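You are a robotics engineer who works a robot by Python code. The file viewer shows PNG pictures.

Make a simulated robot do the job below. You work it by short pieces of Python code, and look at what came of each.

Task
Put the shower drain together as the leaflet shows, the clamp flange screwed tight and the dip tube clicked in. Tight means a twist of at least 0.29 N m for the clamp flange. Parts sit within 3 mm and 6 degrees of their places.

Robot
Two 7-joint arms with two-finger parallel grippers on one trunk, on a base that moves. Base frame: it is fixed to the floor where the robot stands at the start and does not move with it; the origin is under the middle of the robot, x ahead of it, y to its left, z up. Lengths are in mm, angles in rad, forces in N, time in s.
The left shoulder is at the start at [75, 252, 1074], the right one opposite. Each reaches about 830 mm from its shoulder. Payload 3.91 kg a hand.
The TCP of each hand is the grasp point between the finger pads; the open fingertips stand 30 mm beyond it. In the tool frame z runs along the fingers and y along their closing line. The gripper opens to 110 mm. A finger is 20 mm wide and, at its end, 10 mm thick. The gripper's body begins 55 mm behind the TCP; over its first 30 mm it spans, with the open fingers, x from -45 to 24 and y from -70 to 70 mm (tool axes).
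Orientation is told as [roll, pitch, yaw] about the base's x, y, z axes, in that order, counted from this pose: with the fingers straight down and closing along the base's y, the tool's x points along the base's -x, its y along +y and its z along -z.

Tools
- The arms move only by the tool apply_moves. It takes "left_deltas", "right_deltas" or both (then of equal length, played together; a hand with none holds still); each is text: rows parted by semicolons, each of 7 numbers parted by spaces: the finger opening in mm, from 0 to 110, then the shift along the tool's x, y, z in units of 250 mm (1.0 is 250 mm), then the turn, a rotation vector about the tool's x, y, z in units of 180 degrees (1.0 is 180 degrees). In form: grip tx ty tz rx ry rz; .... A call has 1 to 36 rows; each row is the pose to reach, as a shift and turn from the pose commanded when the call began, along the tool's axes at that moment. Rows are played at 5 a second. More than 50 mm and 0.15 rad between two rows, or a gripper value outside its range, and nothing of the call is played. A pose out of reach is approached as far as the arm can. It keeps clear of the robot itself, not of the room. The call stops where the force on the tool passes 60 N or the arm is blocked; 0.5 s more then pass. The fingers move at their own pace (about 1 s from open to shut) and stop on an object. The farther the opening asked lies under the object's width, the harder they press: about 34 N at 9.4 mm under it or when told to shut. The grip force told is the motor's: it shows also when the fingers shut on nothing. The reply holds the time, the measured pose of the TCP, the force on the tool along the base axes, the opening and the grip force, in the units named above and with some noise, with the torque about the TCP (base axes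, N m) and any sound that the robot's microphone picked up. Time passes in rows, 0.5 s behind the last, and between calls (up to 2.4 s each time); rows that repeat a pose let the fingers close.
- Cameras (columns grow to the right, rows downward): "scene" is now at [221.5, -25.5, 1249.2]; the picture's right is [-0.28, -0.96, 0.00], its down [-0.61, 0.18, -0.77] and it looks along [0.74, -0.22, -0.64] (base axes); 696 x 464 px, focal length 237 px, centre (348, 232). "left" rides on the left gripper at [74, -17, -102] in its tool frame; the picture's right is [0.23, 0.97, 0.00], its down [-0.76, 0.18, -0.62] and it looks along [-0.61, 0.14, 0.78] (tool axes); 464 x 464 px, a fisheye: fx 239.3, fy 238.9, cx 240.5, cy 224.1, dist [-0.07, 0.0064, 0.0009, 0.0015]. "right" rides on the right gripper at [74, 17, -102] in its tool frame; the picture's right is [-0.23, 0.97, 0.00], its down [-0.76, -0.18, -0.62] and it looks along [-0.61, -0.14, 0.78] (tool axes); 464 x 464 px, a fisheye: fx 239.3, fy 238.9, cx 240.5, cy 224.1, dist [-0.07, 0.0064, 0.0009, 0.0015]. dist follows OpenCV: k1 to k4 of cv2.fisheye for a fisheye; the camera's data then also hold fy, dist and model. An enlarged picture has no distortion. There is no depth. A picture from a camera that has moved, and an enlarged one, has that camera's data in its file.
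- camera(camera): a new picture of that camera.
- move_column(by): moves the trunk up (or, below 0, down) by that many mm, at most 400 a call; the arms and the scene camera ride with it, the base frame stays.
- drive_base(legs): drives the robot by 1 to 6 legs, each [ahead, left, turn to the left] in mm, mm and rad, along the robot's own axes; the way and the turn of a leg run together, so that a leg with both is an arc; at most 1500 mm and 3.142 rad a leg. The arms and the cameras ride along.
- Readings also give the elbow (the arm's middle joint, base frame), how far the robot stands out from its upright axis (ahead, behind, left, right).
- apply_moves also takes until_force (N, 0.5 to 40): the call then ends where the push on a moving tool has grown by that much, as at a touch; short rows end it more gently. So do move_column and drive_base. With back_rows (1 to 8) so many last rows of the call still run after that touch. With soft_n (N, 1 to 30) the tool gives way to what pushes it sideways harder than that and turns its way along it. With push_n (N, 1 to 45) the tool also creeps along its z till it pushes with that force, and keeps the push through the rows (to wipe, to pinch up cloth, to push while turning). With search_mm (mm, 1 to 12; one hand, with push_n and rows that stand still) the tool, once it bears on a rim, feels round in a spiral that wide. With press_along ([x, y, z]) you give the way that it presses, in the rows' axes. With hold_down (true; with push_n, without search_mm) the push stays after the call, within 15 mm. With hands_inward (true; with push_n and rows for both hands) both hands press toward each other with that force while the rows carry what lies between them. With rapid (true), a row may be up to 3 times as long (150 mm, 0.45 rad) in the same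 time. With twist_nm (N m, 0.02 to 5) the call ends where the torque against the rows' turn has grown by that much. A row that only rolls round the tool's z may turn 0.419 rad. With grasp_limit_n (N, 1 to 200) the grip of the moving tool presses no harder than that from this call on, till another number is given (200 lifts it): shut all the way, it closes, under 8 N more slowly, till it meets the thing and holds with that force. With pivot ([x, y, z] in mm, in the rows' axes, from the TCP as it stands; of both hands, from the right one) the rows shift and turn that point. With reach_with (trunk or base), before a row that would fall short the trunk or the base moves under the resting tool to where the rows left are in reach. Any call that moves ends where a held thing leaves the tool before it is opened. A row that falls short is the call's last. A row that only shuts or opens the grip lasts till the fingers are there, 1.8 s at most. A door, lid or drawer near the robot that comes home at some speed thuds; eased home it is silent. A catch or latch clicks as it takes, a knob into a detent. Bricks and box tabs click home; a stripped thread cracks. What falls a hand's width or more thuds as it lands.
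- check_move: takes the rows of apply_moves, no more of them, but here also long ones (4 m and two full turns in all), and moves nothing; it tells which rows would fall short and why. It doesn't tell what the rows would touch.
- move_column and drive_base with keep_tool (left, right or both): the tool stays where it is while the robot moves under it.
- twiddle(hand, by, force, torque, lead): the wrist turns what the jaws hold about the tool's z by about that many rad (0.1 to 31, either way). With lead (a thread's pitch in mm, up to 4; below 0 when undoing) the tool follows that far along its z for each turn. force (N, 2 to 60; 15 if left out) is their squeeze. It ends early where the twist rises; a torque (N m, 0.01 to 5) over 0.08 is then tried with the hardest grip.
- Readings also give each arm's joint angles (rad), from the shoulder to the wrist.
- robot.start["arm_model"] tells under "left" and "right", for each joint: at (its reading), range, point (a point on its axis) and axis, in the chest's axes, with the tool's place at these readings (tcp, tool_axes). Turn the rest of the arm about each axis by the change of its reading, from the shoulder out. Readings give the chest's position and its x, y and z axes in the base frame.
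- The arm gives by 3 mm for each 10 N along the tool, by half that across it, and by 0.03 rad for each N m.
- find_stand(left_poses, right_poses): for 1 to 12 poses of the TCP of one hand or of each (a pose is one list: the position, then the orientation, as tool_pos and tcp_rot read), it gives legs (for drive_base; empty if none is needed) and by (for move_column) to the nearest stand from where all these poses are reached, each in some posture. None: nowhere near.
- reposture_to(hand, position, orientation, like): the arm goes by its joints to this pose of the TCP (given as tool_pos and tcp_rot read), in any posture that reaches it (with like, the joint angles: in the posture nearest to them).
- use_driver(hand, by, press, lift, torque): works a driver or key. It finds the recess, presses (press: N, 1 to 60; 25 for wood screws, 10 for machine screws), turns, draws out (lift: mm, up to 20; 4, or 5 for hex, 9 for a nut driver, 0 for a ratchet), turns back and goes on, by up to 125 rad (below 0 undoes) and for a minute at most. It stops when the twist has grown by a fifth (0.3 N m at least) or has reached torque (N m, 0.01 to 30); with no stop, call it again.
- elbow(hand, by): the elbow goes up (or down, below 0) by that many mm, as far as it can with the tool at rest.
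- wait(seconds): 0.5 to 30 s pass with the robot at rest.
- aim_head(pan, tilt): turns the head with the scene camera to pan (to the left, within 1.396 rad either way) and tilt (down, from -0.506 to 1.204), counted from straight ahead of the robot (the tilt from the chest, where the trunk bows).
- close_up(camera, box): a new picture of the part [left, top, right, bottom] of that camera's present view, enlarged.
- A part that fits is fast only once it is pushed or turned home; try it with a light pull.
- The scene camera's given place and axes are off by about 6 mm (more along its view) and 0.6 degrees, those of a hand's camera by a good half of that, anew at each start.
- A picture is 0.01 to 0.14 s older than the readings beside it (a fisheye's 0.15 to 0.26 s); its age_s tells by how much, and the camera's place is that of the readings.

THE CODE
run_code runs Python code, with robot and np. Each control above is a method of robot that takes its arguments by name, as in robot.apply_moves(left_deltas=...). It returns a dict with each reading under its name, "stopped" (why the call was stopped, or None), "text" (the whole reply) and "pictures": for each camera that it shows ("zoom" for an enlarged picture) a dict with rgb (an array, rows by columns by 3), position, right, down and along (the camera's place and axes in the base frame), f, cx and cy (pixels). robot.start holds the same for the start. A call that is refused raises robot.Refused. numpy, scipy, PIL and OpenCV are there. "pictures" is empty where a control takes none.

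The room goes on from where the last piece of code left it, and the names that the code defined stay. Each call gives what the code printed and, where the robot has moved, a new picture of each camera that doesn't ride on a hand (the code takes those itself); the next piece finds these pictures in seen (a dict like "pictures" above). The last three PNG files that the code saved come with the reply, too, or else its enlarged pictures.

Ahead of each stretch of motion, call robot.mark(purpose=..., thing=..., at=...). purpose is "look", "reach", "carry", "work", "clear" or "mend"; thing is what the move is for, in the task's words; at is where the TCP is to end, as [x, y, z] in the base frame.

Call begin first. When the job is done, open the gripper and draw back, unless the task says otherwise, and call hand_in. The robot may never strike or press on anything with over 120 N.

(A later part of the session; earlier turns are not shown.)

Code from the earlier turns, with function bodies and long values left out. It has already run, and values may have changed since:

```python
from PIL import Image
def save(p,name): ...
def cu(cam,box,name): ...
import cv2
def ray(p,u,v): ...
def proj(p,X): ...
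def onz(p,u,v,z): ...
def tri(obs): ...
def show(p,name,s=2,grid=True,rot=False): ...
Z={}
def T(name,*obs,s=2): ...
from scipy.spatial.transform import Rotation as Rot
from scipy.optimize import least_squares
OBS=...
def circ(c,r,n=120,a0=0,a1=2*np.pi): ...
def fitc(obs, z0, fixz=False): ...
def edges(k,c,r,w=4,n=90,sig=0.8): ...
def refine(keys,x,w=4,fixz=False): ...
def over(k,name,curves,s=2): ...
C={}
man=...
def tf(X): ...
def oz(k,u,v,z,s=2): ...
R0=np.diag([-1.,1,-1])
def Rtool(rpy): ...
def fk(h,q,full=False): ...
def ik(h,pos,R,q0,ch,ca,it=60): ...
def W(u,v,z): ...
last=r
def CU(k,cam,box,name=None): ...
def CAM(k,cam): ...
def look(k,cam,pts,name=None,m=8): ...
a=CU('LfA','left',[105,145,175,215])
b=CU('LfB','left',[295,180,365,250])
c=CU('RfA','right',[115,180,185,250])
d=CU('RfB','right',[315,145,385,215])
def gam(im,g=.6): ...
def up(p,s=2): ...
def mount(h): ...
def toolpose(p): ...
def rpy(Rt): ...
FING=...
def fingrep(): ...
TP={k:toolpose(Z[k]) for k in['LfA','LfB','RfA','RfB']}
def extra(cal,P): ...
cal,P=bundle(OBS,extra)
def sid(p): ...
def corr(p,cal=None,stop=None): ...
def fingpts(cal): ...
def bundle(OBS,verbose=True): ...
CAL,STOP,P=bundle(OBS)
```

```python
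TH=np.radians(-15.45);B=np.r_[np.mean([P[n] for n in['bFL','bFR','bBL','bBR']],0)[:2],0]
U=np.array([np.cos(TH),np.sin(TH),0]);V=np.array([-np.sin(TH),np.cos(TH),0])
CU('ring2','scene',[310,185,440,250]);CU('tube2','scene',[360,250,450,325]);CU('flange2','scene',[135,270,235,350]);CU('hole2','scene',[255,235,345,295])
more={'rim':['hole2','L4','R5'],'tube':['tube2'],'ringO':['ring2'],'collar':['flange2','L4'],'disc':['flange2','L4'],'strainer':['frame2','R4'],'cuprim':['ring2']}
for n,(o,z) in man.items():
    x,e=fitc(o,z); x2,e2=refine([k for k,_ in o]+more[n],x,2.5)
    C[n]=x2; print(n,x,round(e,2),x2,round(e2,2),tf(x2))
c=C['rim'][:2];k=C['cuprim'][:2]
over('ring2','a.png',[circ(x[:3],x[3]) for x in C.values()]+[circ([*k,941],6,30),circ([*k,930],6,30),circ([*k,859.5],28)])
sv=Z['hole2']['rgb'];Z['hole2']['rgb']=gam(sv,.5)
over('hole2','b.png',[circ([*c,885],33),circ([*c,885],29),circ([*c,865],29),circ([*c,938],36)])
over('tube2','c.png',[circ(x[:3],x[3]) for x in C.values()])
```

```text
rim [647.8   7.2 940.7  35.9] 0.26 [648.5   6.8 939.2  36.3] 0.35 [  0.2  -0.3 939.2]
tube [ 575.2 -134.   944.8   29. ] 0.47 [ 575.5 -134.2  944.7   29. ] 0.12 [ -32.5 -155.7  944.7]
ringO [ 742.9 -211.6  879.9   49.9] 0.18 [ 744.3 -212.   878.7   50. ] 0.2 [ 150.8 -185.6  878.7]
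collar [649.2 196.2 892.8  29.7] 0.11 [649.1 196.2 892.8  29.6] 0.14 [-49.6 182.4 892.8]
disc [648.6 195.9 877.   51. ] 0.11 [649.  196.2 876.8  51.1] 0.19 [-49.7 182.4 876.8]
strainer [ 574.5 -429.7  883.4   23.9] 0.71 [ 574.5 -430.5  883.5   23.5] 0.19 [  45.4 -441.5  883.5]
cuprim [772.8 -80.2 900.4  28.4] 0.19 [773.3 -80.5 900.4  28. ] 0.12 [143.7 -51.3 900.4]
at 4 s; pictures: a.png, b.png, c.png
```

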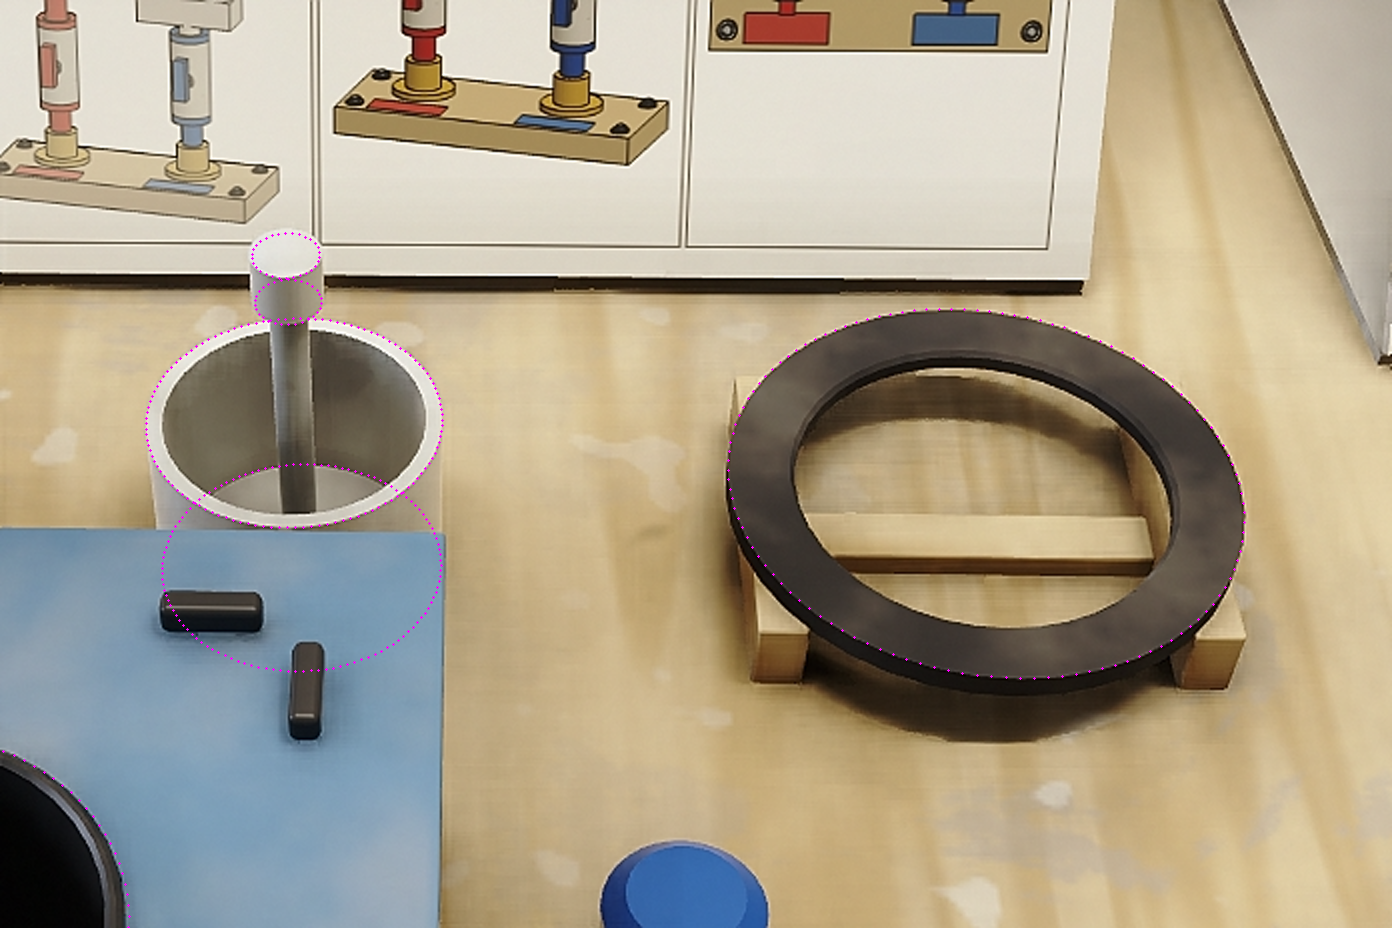

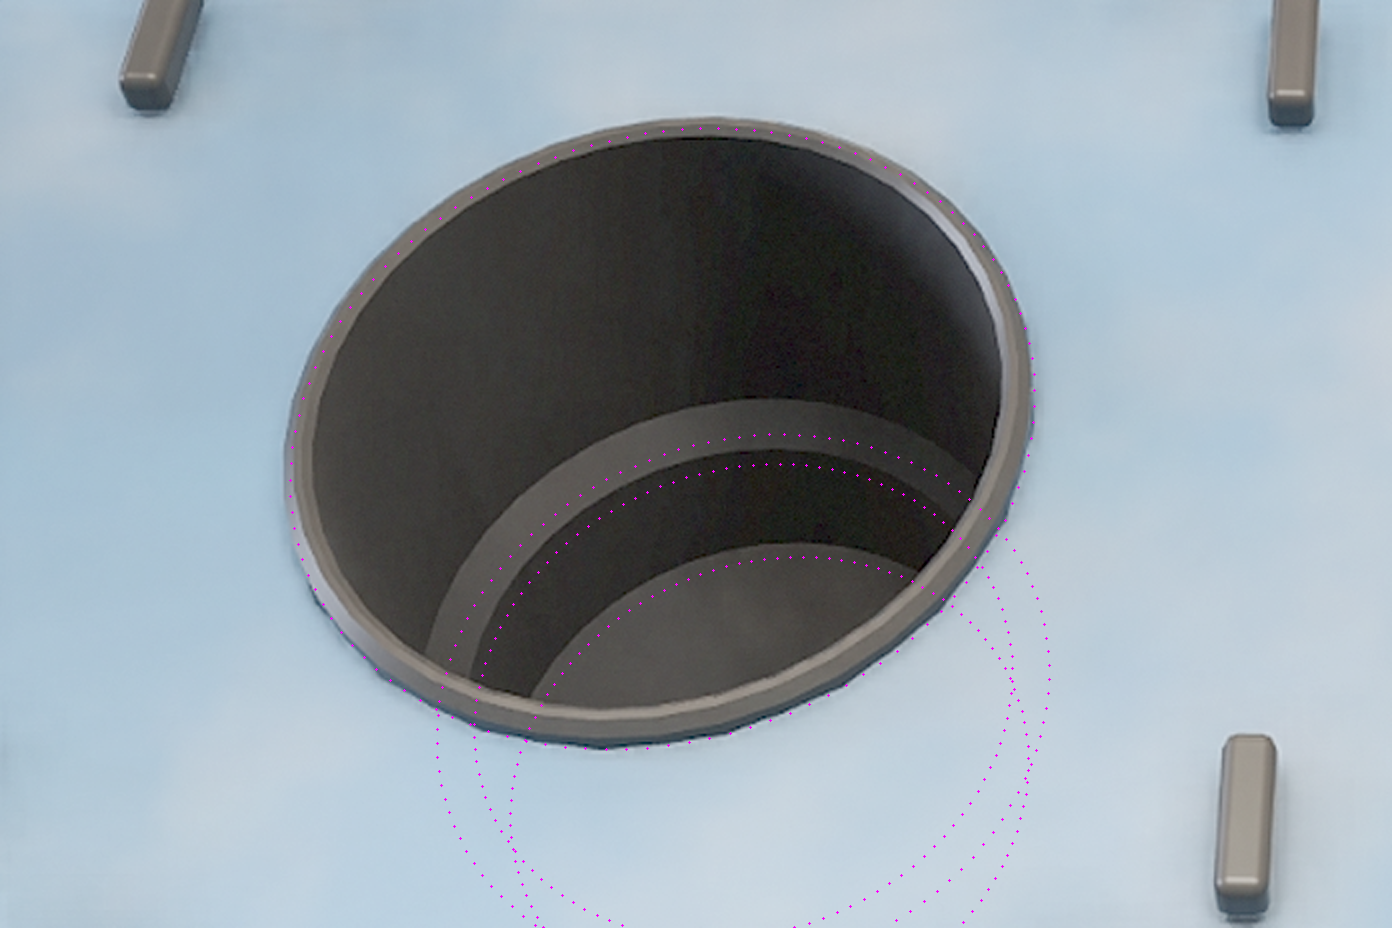

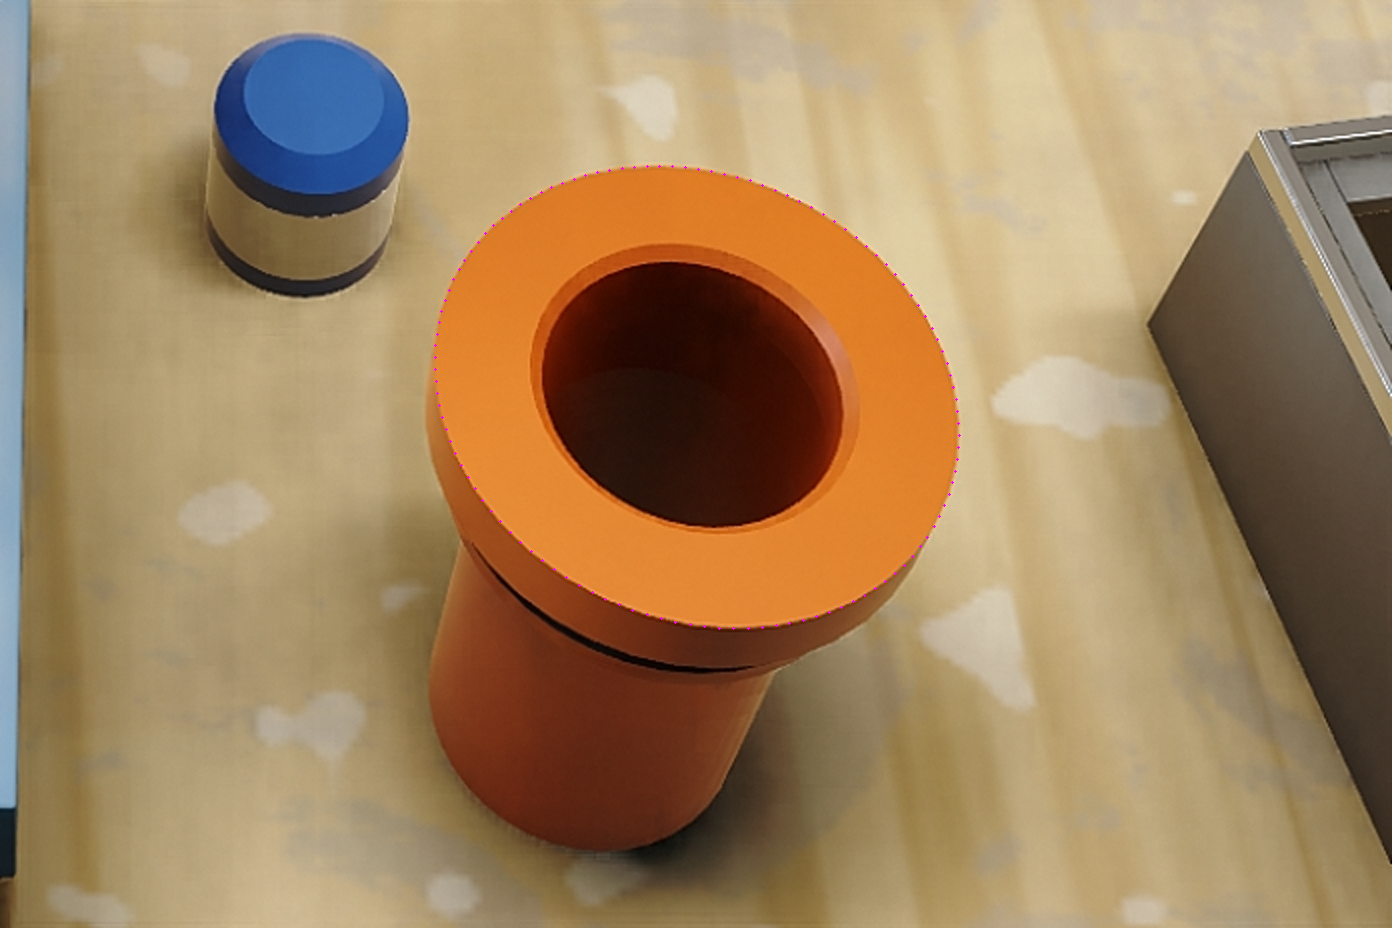

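```python
from scipy.spatial.transform import Slerp
CMD={h:(toolpose(Z[k])[0],Rtool([0,0,y0])) for h,k,y0 in[('left','LfA',-0.2603),('right','RfA',-0.2593)]}
GR={'left':110.,'right':110.}
def path(h,wps,step=42,blend=35,nmin=2):
    # wps: list of (pos,R or yaw or None,grip or None)
    ps=[CMD[h][0]];Rs=[CMD[h][1]];gs=[GR[h]]
    for p,Rr,g in wps:
        ps.append(np.array(p,float));Rs.append(Rs[-1] if Rr is None else Rtool([0,0,Rr]) if np.isscalar(Rr) else Rr);gs.append(gs[-1] if g is None else g)
    ps=np.array(ps);RR=Rot.from_matrix(Rs);rv=(RR[0].inv()*RR).as_rotvec()
    seg=np.maximum(np.maximum(np.linalg.norm(np.diff(ps,axis=0),axis=1),np.linalg.norm(np.diff(rv,axis=0),axis=1)*step/.13),1e-3)
    Q=np.c_[ps,rv,gs];s=np.r_[0,np.cumsum(seg)]
    def at(t):
        for i in range(1,len(s)-1):
            b=min(blend,seg[i-1]/2,seg[i]/2)
            if abs(t-s[i])<b:
                a=Q[i]+(Q[i-1]-Q[i])*b/seg[i-1];c=Q[i]+(Q[i+1]-Q[i])*b/seg[i];w=(t-s[i]+b)/(2*b)
                return (1-w)**2*a+2*w*(1-w)*Q[i]+w*w*c
        return np.array([np.interp(t,s,Q[:,j]) for j in range(7)])
    n=nmin
    while True:
        v=np.minimum(1,np.minimum(np.arange(1,n+1),np.arange(n,0,-1))/2.6)
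        if v.sum()*step>=s[-1]: break
        n+=1
    out=[]
    for t in np.cumsum(v)/v.sum()*s[-1]:
        q=at(t);out.append((q[:3],(RR[0]*Rot.from_rotvec(q[3:6])).as_matrix(),q[6]))
    return out
def rows(h,pl):
    X,Rt=CMD[h]
    return '; '.join(' '.join('%.5f'%v for v in[min(110,max(0,g)),*(Rt.T@(p-X)/250),*(Rot.from_matrix(Rt.T@Rr).as_rotvec()/np.pi)]) for p,Rr,g in pl)
def brief(r,hs):
    print('t',r['time'],'stopped:',r['stopped'])
    for h in hs: print(h,r[h+'_tool_pos'],r[h+'_tcp_rot'],'F',r[h+'_force'],'M',r[h+'_moment'],'gap',r[h+'_finger_gap'],r[h+'_grip_force'],'q',r[h+'_joint angles'],'| cmd',CMD[h][0])
    std=('time','left_','right_','trunk','robot x','stands','chest','head')
    for l in r['text'].split('\n'):
        if not l.startswith(std) or 'mean' in l: print('  >',l)
def play(pls,**kw):
    global last
    n=max(len(p) for p in pls.values())
    pls={h:p+[p[-1]]*(n-len(p)) for h,p in pls.items()}
    r=robot.apply_moves(**{h+'_deltas':rows(h,p) for h,p in pls.items()},**kw);last=r
    for h,p in pls.items():
        GR[h]=p[-1][2]
        if r['stopped'] or 'push_n' in kw or 'soft_n' in kw: CMD[h]=(np.array(r[h+'_tool_pos'],float),Rtool(r[h+'_tcp_rot']))
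        else: CMD[h]=p[-1][:2]
    brief(r,pls);return r
def chk(pls):
    n=max(len(p) for p in pls.values())
    print(robot.check_move(**{h+'_deltas':rows(h,p+[p[-1]]*(n-len(p))) for h,p in pls.items()})['text'])
def mark(p,t,at): robot.mark(purpose=p,thing=t,at=[round(float(v),1) for v in at])
kn=np.array([773.6,-80.6,941.5])
pl={'left':path('left',[(kn+[0,0,90],TH,40),(kn+[0,0,50],TH,40)])}
chk(pl)
mark('reach','trap cup',kn+[0,0,18])
r=play(pl)
look('L5','left',circ([*kn[:2],900],60),'a.png',5)
over('L5','a.png',[circ(C['cuprim'][:3],28),circ(kn,6,30)])
show(Z['L5_f'],'b.png')
print(toolpose(Z['L5'])[0],rpy(toolpose(Z['L5'])[1]).tolist(),r['chest position'])
```

```text
every row is in reach
t 5.7 stopped: None
left [772.8, -80.0, 994.1] [-0.004, 0.004, -0.267] F [-0.3, -0.4, 0.0] M [0.03, -0.01, -0.01] gap 39.4 0.0 q [2.386, 0.237, -1.63, 1.347, -1.316, 1.63, -2.039] | cmd [773.6 -80.6 991.5]
  > left joints allow a turn about the tool's z of: [0.873, -5.411]
[775.  -78.5 992.3] [-0.003492587450223572, 0.0034904643019508796, -0.2662897630194083] [281.1, 10.6, 1083.7]
at 6 s; pictures: scene, a.png, b.png
```

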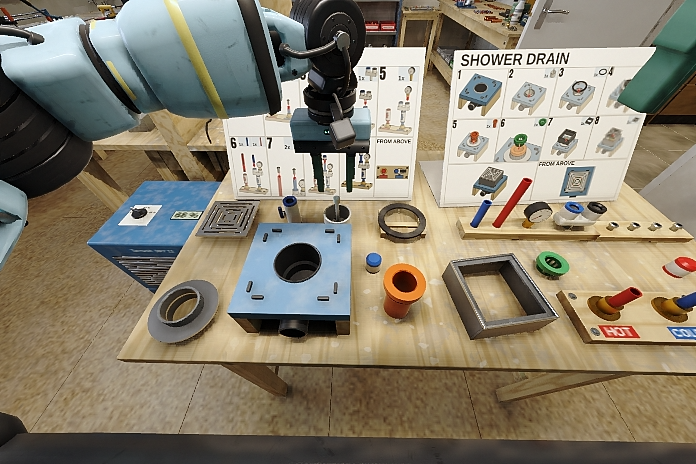

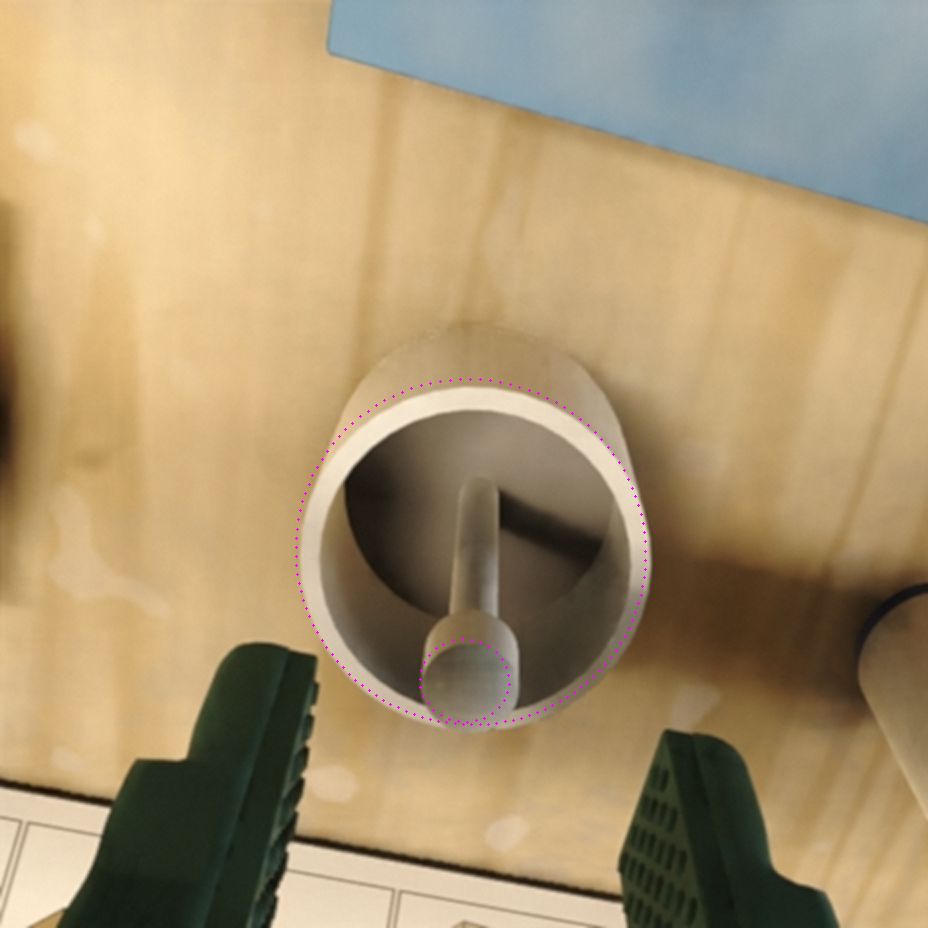

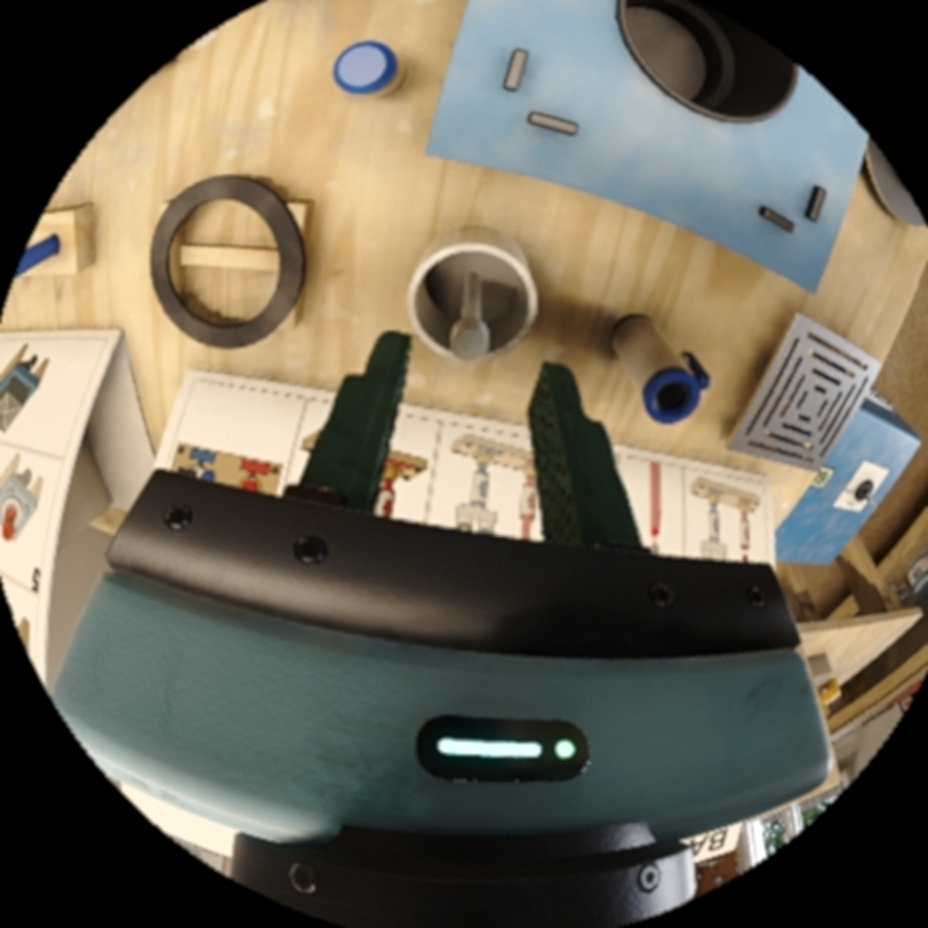

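```python
look('L6','left',[P[n] for n in['gFL','gFR','gBL','gBR','bBL']],'a.png',8)
CU('hand1','scene',[295,150,385,225],'b.png')
def FKw(h,r):
    X,RR=fk(h,r[h+'_joint angles']);ca=np.array(r['chest axes']).T
    return np.array([281.1,10.6,1083.8])+ca@X,rpy(ca@RR)
print(FKw('left',last))
x,e=refine(['L5'],C['cuprim'].copy(),5);print(x,e)
x,e=refine(['L5'],C['cuprim'].copy(),5,True);print(x,e)
```

```text
(array([772.3, -80.1, 994. ]), array([-0. ,  0. , -0.3]))
[ 700.8  -72.6 1095.     0. ] 1.0755127186205533e-05
[774.4 -79.9 900.4  28.1] 0.0675770859535881
at 6 s; pictures: a.png, b.png
```

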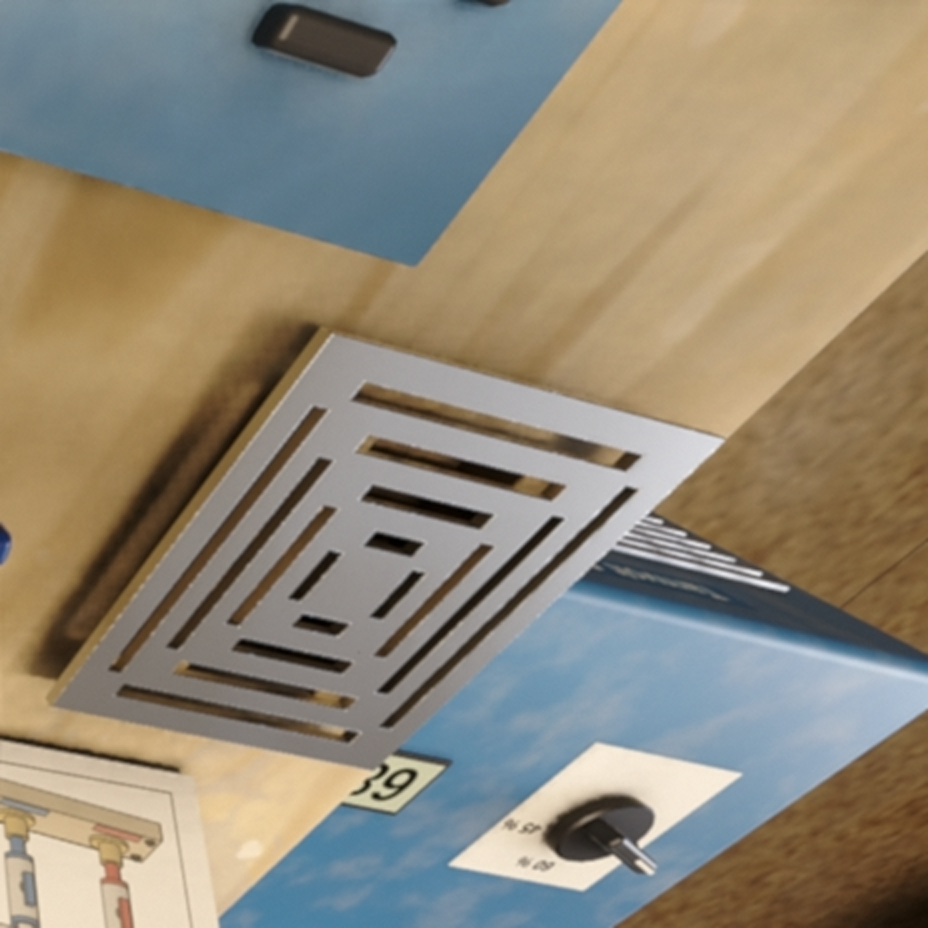

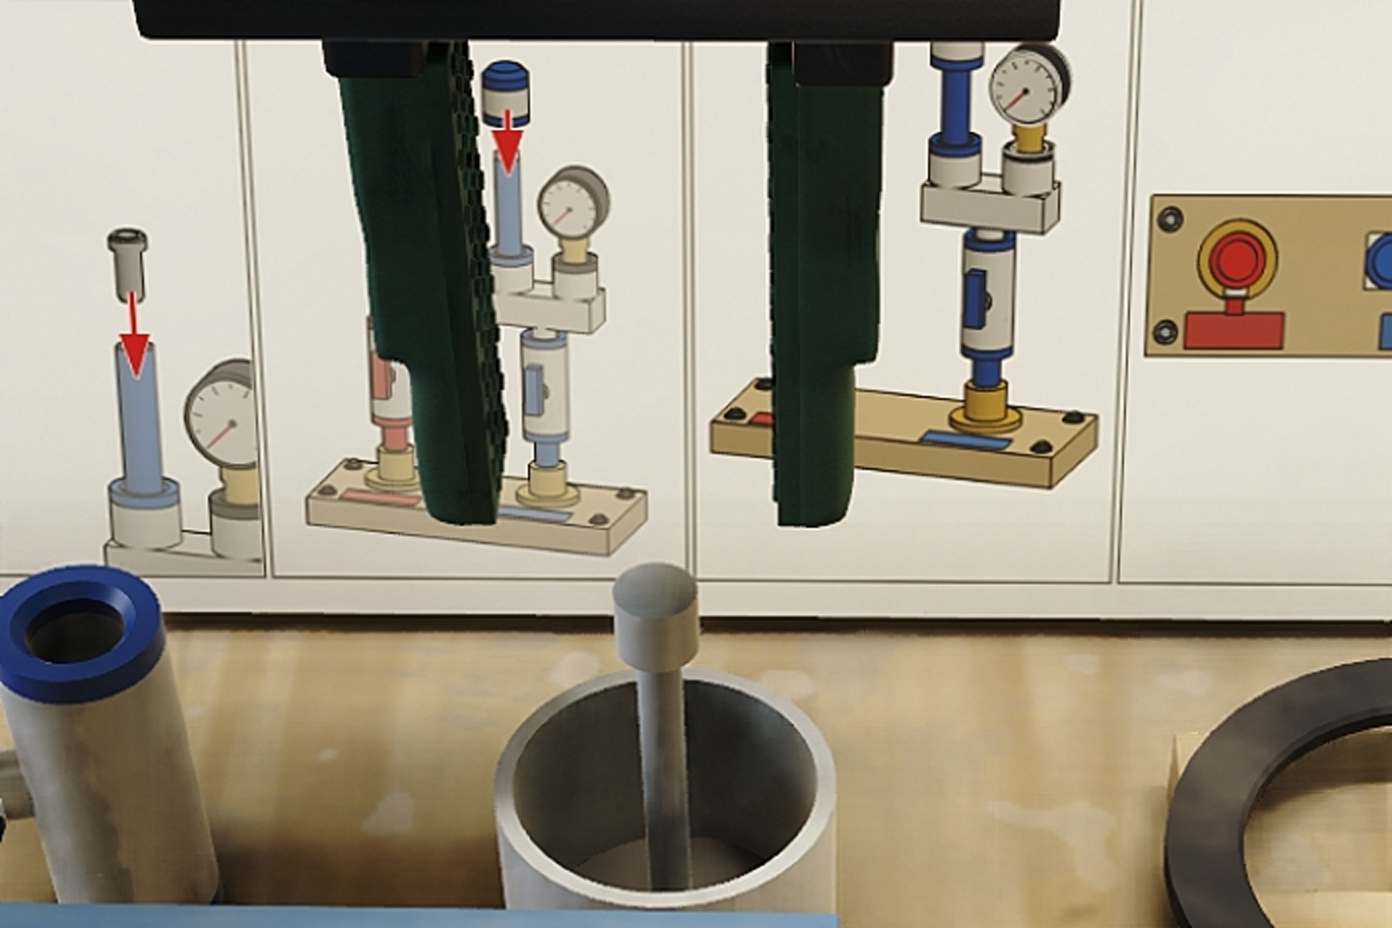

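```python
add={'bBR':[('L5',327,53)],'bBL':[('L6',417,266)],'knob':[('L5',470,686),('hand1',655,592)],'gFR':[('L6',333,334)],'gFL':[('L6',724,439)],'gBL':[('L6',373,768)],'gBR':[('L6',53,706)]}
for n in add: OBS[n]+=add[n]
CAL,STOP,P=bundle(OBS)
def truepose(k):
    p=Z[k];return toolpose(corr(p,{p['cam']:np.zeros(6)}))
X,Rt=truepose('L5');print(X,rpy(Rt).round(4).tolist())
print(proj(corr(Z['hand1']),[X+Rt@[9.8,20.9,30],X+Rt@[9.8,-20.9,30]])*2+.5)
x,e=refine(['L5','hand1','cup','L1'],C['cuprim'].copy(),5);print(x,e)
```

```text
res t_s4 L1 [1.5 0.8]
cost 52.928221308065005 fing [ 9.8 56.4]
scene [-11.7  -0.5  -5.   -6.2 -11.6  -7.7] [0.9 1.  1.5 2.  1.9 1.5]
left [ 3.   0.9  0.3  1.2 -2.9  4.4] [0.3 0.4 1.5 1.9 1.8 1.2]
right [ -0.2  -1.6   5.9  -3.7 -10.4   4.2] [0.3 0.4 1.4 2.2 1.8 1.2]
  left [-0.2  0.2 -0.4  0.1 -1.   0.4]
  left [ 0.5 -0.1 -0.4  0.5  1.9 -0.3]
  left [-0.3 -0.4  0.  -0.2 -0.7 -0.3]
  right [ 0.1  0.1  0.3  0.  -0.1 -0.3]
  right [ 0.   0.3  0.5 -0.3 -0.2  0.9]
  scene [-0.2  0.2 -0.3  0.1  0.1 -0. ]
  scene [-0.  -0.1 -0.   0.1 -0.   0. ]
  scene [ 0.  -0.1  0.3 -0.3 -0.3 -0.1]
bFL [593.4 105.6 938.4] [0.9 0.6 1.6]
bFR [550.7 -48.5 938.4] [0.9 0.5 1.6]
bBL [747.4  63.4 938.5] [1.  0.6 1.6]
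bBR [704.7 -91.  938.6] [1.  0.5 1.6]
knob [773.7 -80.3 942.2] [1.1 0.5 1.7]
gFL [806.1 204.1 878.2] [1.3 0.9 1.7]
gFR [778.5 105.  878.4] [1.2 0.7 1.7]
gBL [904.5 176.6 878.3] [1.5 0.9 1.7]
gBR [877.3  77.8 878.5] [1.4 0.8 1.7]
fFL [ 499.6 -223.8  909.3] [0.9 0.6 1.7]
fFR [ 486.7 -335.4  909.3] [0.9 0.7 1.7]
fBL [ 610.  -236.8  909.1] [1.  0.6 1.7]
fBR [ 597.4 -347.8  909.3] [1.  0.8 1.7]
t_s3 [614.2 -95.5 859.3] [1.  0.5 1.7]
bolt1 [ 515.1 -413.2  879.2] [1.  1.  1.8]
[774.7 -78.9 992. ] [-0.0042, 0.0031, -0.2665]
[[493.1 529.1]
 [779.4 530.9]]
[773.8 -80.4 901.   27.9] 0.16308100405605658
at 6 s; pictures: none, as the robot has not moved
```

```python
B=np.r_[np.mean([P[n] for n in['bFL','bFR','bBL','bBR']],0)[:2],0];print(B)
CMD['left']=(X+[0,0,.5],Rtool([-.004,.0035,-.2667]))
kn=np.array([773.8,-80.4,942.2])
g=kn+[0,0,17.5]
p1=path('left',[(g,TH,32)],step=25)
p1+=[(p1[-1][0],p1[-1][1],3)]
r=play({'left':p1})
if 8<r['left_finger_gap']<14:
    mark('carry','trap cup',W(0,0,969))
    r=play({'left':path('left',[(g+[0,0,104],None,None),(W(0,0,g[2]+104),None,None),(W(0,0,g[2]+92),None,None)],blend=22)})
    look('L7','left',[P[n] for n in['bFL','bFR','bBL','bBR']],None,5)
    CU('s7','scene',[235,170,365,300])
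    X,Rt=toolpose(Z['L7'])
    cv=[circ(W(0,0,941),36),circ(X-[0,0,g[2]-901],28),circ(X-[0,0,g[2]-859.5],28)]
    over('L7','a.png',cv);over('s7','b.png',cv)
```

```text
[649.    7.4   0. ]
t 7.4 stopped: None
left [770.3, -81.0, 961.2] [0.005, -0.002, -0.273] F [0.6, -0.6, 0.3] M [0.01, -0.02, 0.0] gap 11.5 30.8 q [2.349, 0.241, -1.674, 1.388, -1.349, 1.569, -2.021] | cmd [773.8 -80.4 959.7]
  > left joints allow a turn about the tool's z of: [0.873, -5.411]
t 9.6 stopped: None
left [645.2, 7.7, 1051.2] [0.005, -0.002, -0.273] F [0.1, -0.2, -0.6] M [0.03, 0.01, 0.0] gap 11.5 30.6 q [2.557, 0.515, -1.538, 1.955, -1.127, 1.658, -1.689] | cmd [ 649.     7.4 1051.7]
  > left joints allow a turn about the tool's z of: [1.396, -4.887]
at 10 s; pictures: scene, a.png, b.png
```

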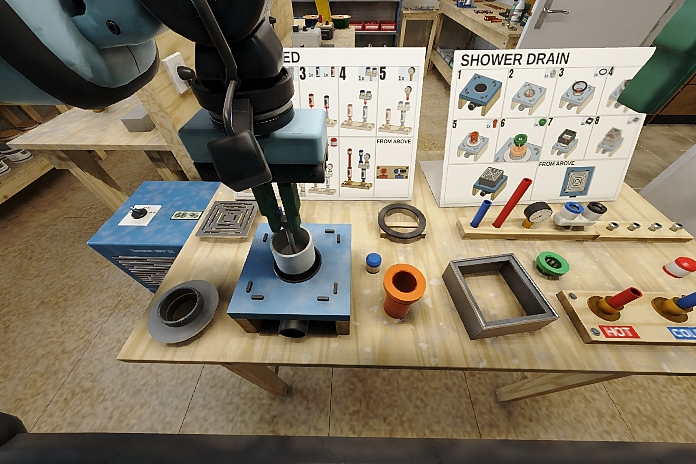

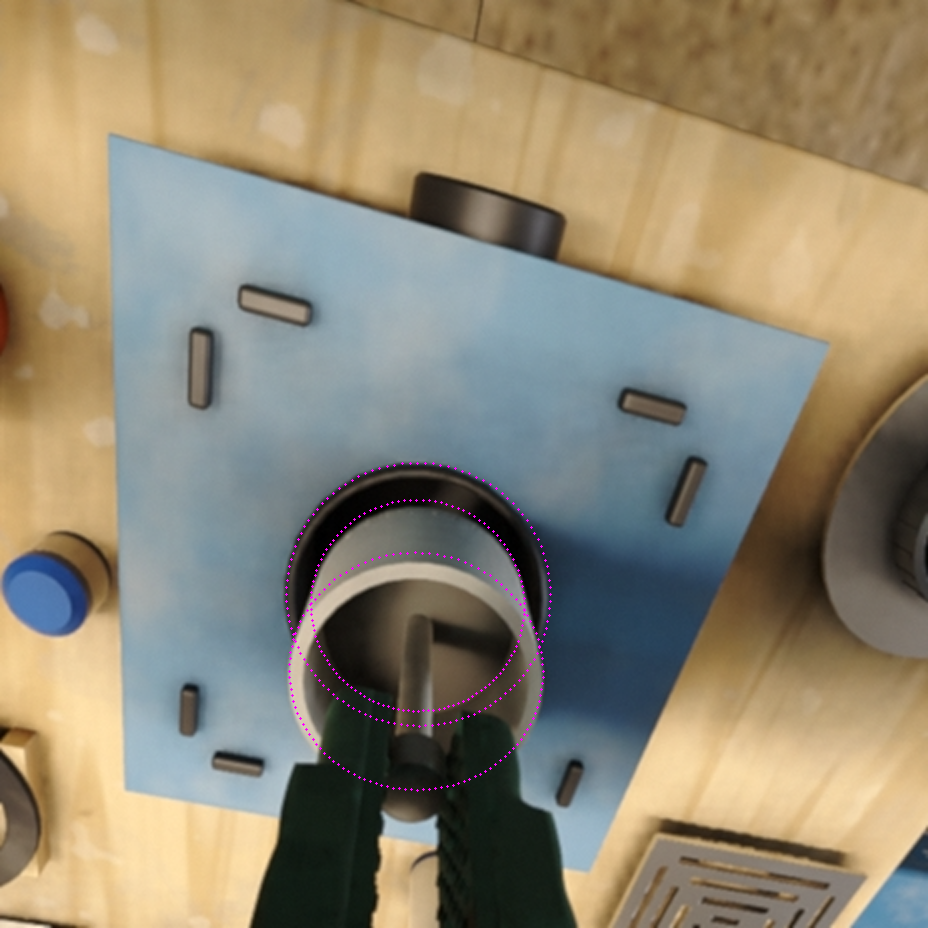

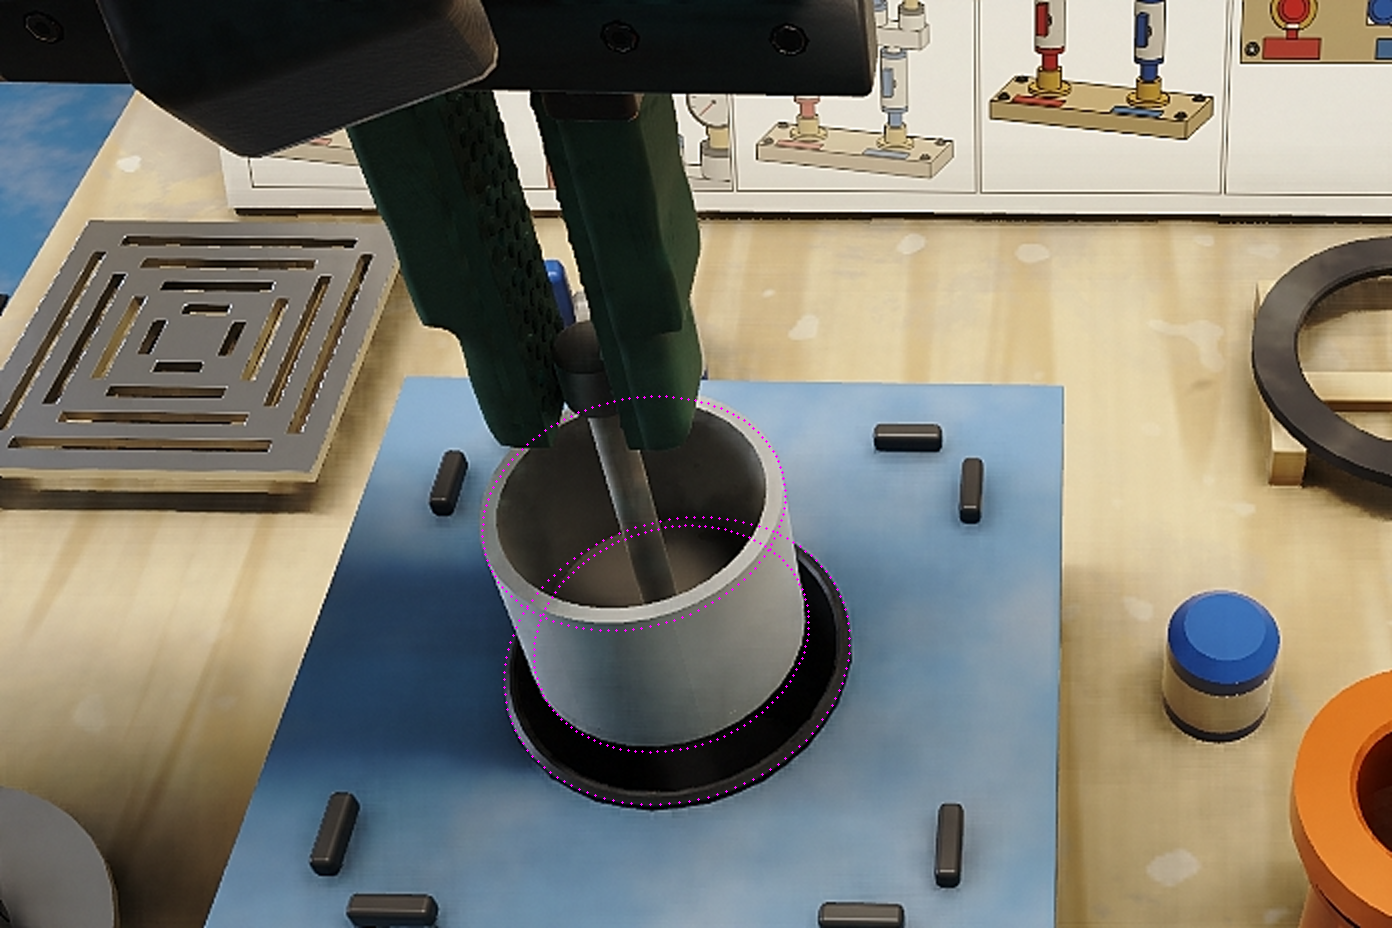

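```python
Rb=Rtool([-.004,.0035,-.2667]);Rr=Rtool([0,0,TH]);Dm=Rr@Rb.T
CMD['left']=(np.array([773.6,-80.6,991.5])+Dm@(CMD['left'][0]-np.array([774.7,-78.9,992.5])),Dm@CMD['left'][1]);print(CMD['left'][0],rpy(CMD['left'][1]).tolist())
add={'bFR':[('L7',108,133)],'bFL':[('L7',830,344)],'bBR':[('L7',125,791),('s7',1063,386)],'bBL':[('L7',591,872),('s7',405,376)]}
for n in add: OBS[n]+=add[n]
CAL,STOP,P=bundle(OBS,False)
B=np.r_[np.mean([P[n] for n in['bFL','bFR','bBL','bBR']],0)[:2],0];print(B,P['bFL'],P['t_s3'])
X,Rt=truepose('L7');print(X,rpy(Rt).round(4).tolist())
x,e=fitc([('L7',[(289,680),(415,562),(544,680),(330,594),(505,599)]),('s7',[(483,520),(600,624),(785,495),(720,588),(520,592)])],993);print(x,e)
x,e=refine(['L7','s7'],x,2);print(x,e,tf(x))
print(fitc([('hole2',[(532,695),(600,612),(700,560),(800,543),(915,570)])],868,True))
print(fitc([('hole2',[(532,695),(600,612),(700,560),(800,543),(915,570)]),('L4',[(353,570),(477,570),(415,494),(413,653)])],868))
```

```text
[ 647.9    5.9 1050.4] [0.004010343709554776, -0.0034881432346414165, -0.27262073322583247]
  res t_s4 L1 [1.5 0.8]
[649.1   7.2   0. ] [593.6 105.5 938.4] [614.3 -95.6 859.3]
[ 647.     7.6 1050.6] [0.0056, -0.003, -0.2745]
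[649.4   7.3 991.3  28.2] 0.26893789087912895
[648.8   7.5 992.4  28.1] 0.11589195823797643 [ -0.4   0.1 992.4]
(array([649.1,   7.2, 868. ,  29.4]), np.float64(0.07328691191136905))
(array([649.3,   7.2, 867.5,  29.6]), np.float64(0.0862427804092727))
at 10 s; pictures: none, as the robot has not moved
```

```python
c0=CMD['left'][0].copy();Rc=CMD['left'][1].copy()
mark('carry','trap cup',c0-[0,0,83])
r=play({'left':path('left',[(c0+[.3,0,-86],None,None)],step=15)},until_force=4)
CU('s8','scene',[235,190,365,300],'a.png')
```

```text
t 13.3 stopped: stopped in row 7 (left hand): the force on the tool changed by as much as was asked; the commanded pose now lies on the row's line, as far along as the tool got
left [646.7, 5.8, 983.8] [0.005, -0.003, -0.273] F [-0.4, -0.3, 0.8] M [0.0, -0.03, -0.02] gap 2.6 0.0 q [2.459, 0.527, -1.621, 2.039, -1.26, 1.553, -1.655] | cmd [646.7   5.8 983.8]
  > left joints allow a turn about the tool's z of: [1.396, -4.887]
  > stopped in row 7 (left hand): the force on the tool changed by as much as was asked; the commanded pose now lies on the row's line, as far along as the tool got
at 13 s; pictures: scene, a.png
```

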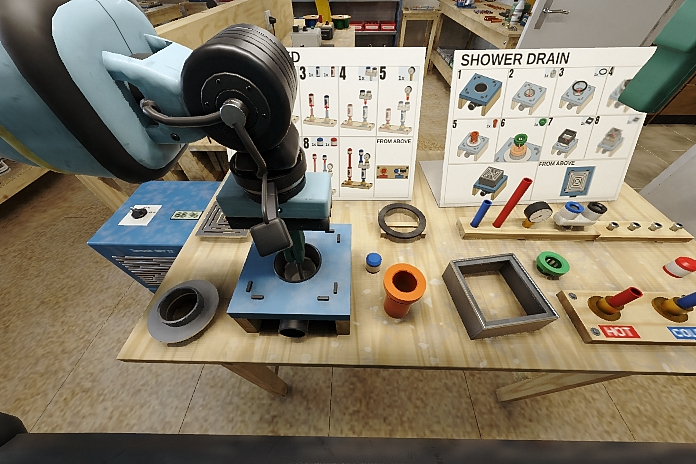

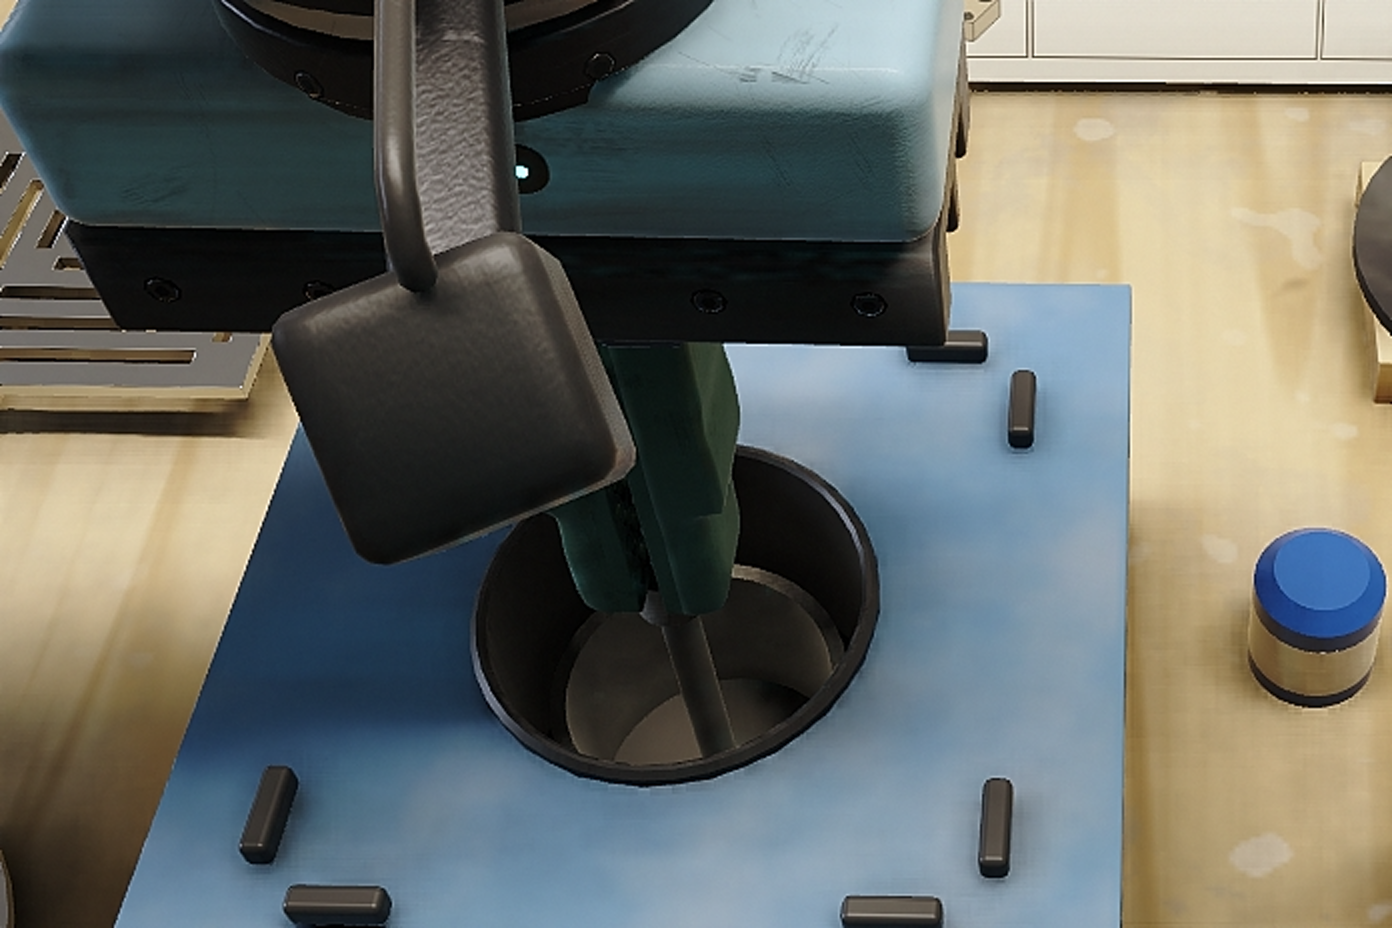

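```python
print(last['text'])
look('L8','left',circ(W(0,0,930),45),None,5)
CU('s9','scene',[262,235,337,290])
cv=[circ(W(0,0,941),36),circ(W(0,0,909.5),28),circ(W(0,0,950.7),6,30),circ(W(0,0,938.7),6,30)]
for k in['L8','s9']: Z[k]['rgb']=gam(Z[k]['rgb'],.55)
over('L8','a.png',cv);over('s9','b.png',cv)
```

```text
time: 13.3
left_tool_pos: [646.7, 5.8, 983.8]
left_tcp_rot: [0.005, -0.003, -0.273]
left_force: [-0.4, -0.3, 0.8]
left_moment: [0.0, -0.03, -0.02]
left_finger_gap: 2.6
left_grip_force: 0.0
left_joint angles: [2.459, 0.527, -1.621, 2.039, -1.26, 1.553, -1.655]
left_elbow: [675.7, 313.8, 1172.2]
right_tool_pos: [524.7, -284.4, 1208.2]
right_tcp_rot: [0.0, -0.001, -0.259]
right_force: [-1.2, -0.2, 0.5]
right_moment: [0.03, 0.01, 0.0]
right_finger_gap: 110.2
right_grip_force: 0.2
right_joint angles: [0.333, 2.489, 0.864, 1.822, -0.586, 1.679, -2.307]
right_elbow: [259.3, -434.2, 1342.1]
left joints allow a turn about the tool's z of: [1.396, -4.887]
trunk travel left (down, up): [-337.0, 178.0]
robot x, y, heading: [223.7, 27.0, -0.259]
stands out: [460.0, 309.0, 454.0, 516.0]
chest position: [281.9, 10.7, 1083.2]
chest axes: [[0.8232, -0.2196, -0.5235], [0.2577, 0.9662, 0.0], [0.5058, -0.135, 0.852]]
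head pan, tilt: [0.0, 0.852]
stopped in row 7 (left hand): the force on the tool changed by as much as was asked; the commanded pose now lies on the row's line, as far along as the tool got
at 13 s; pictures: a.png, b.png
```

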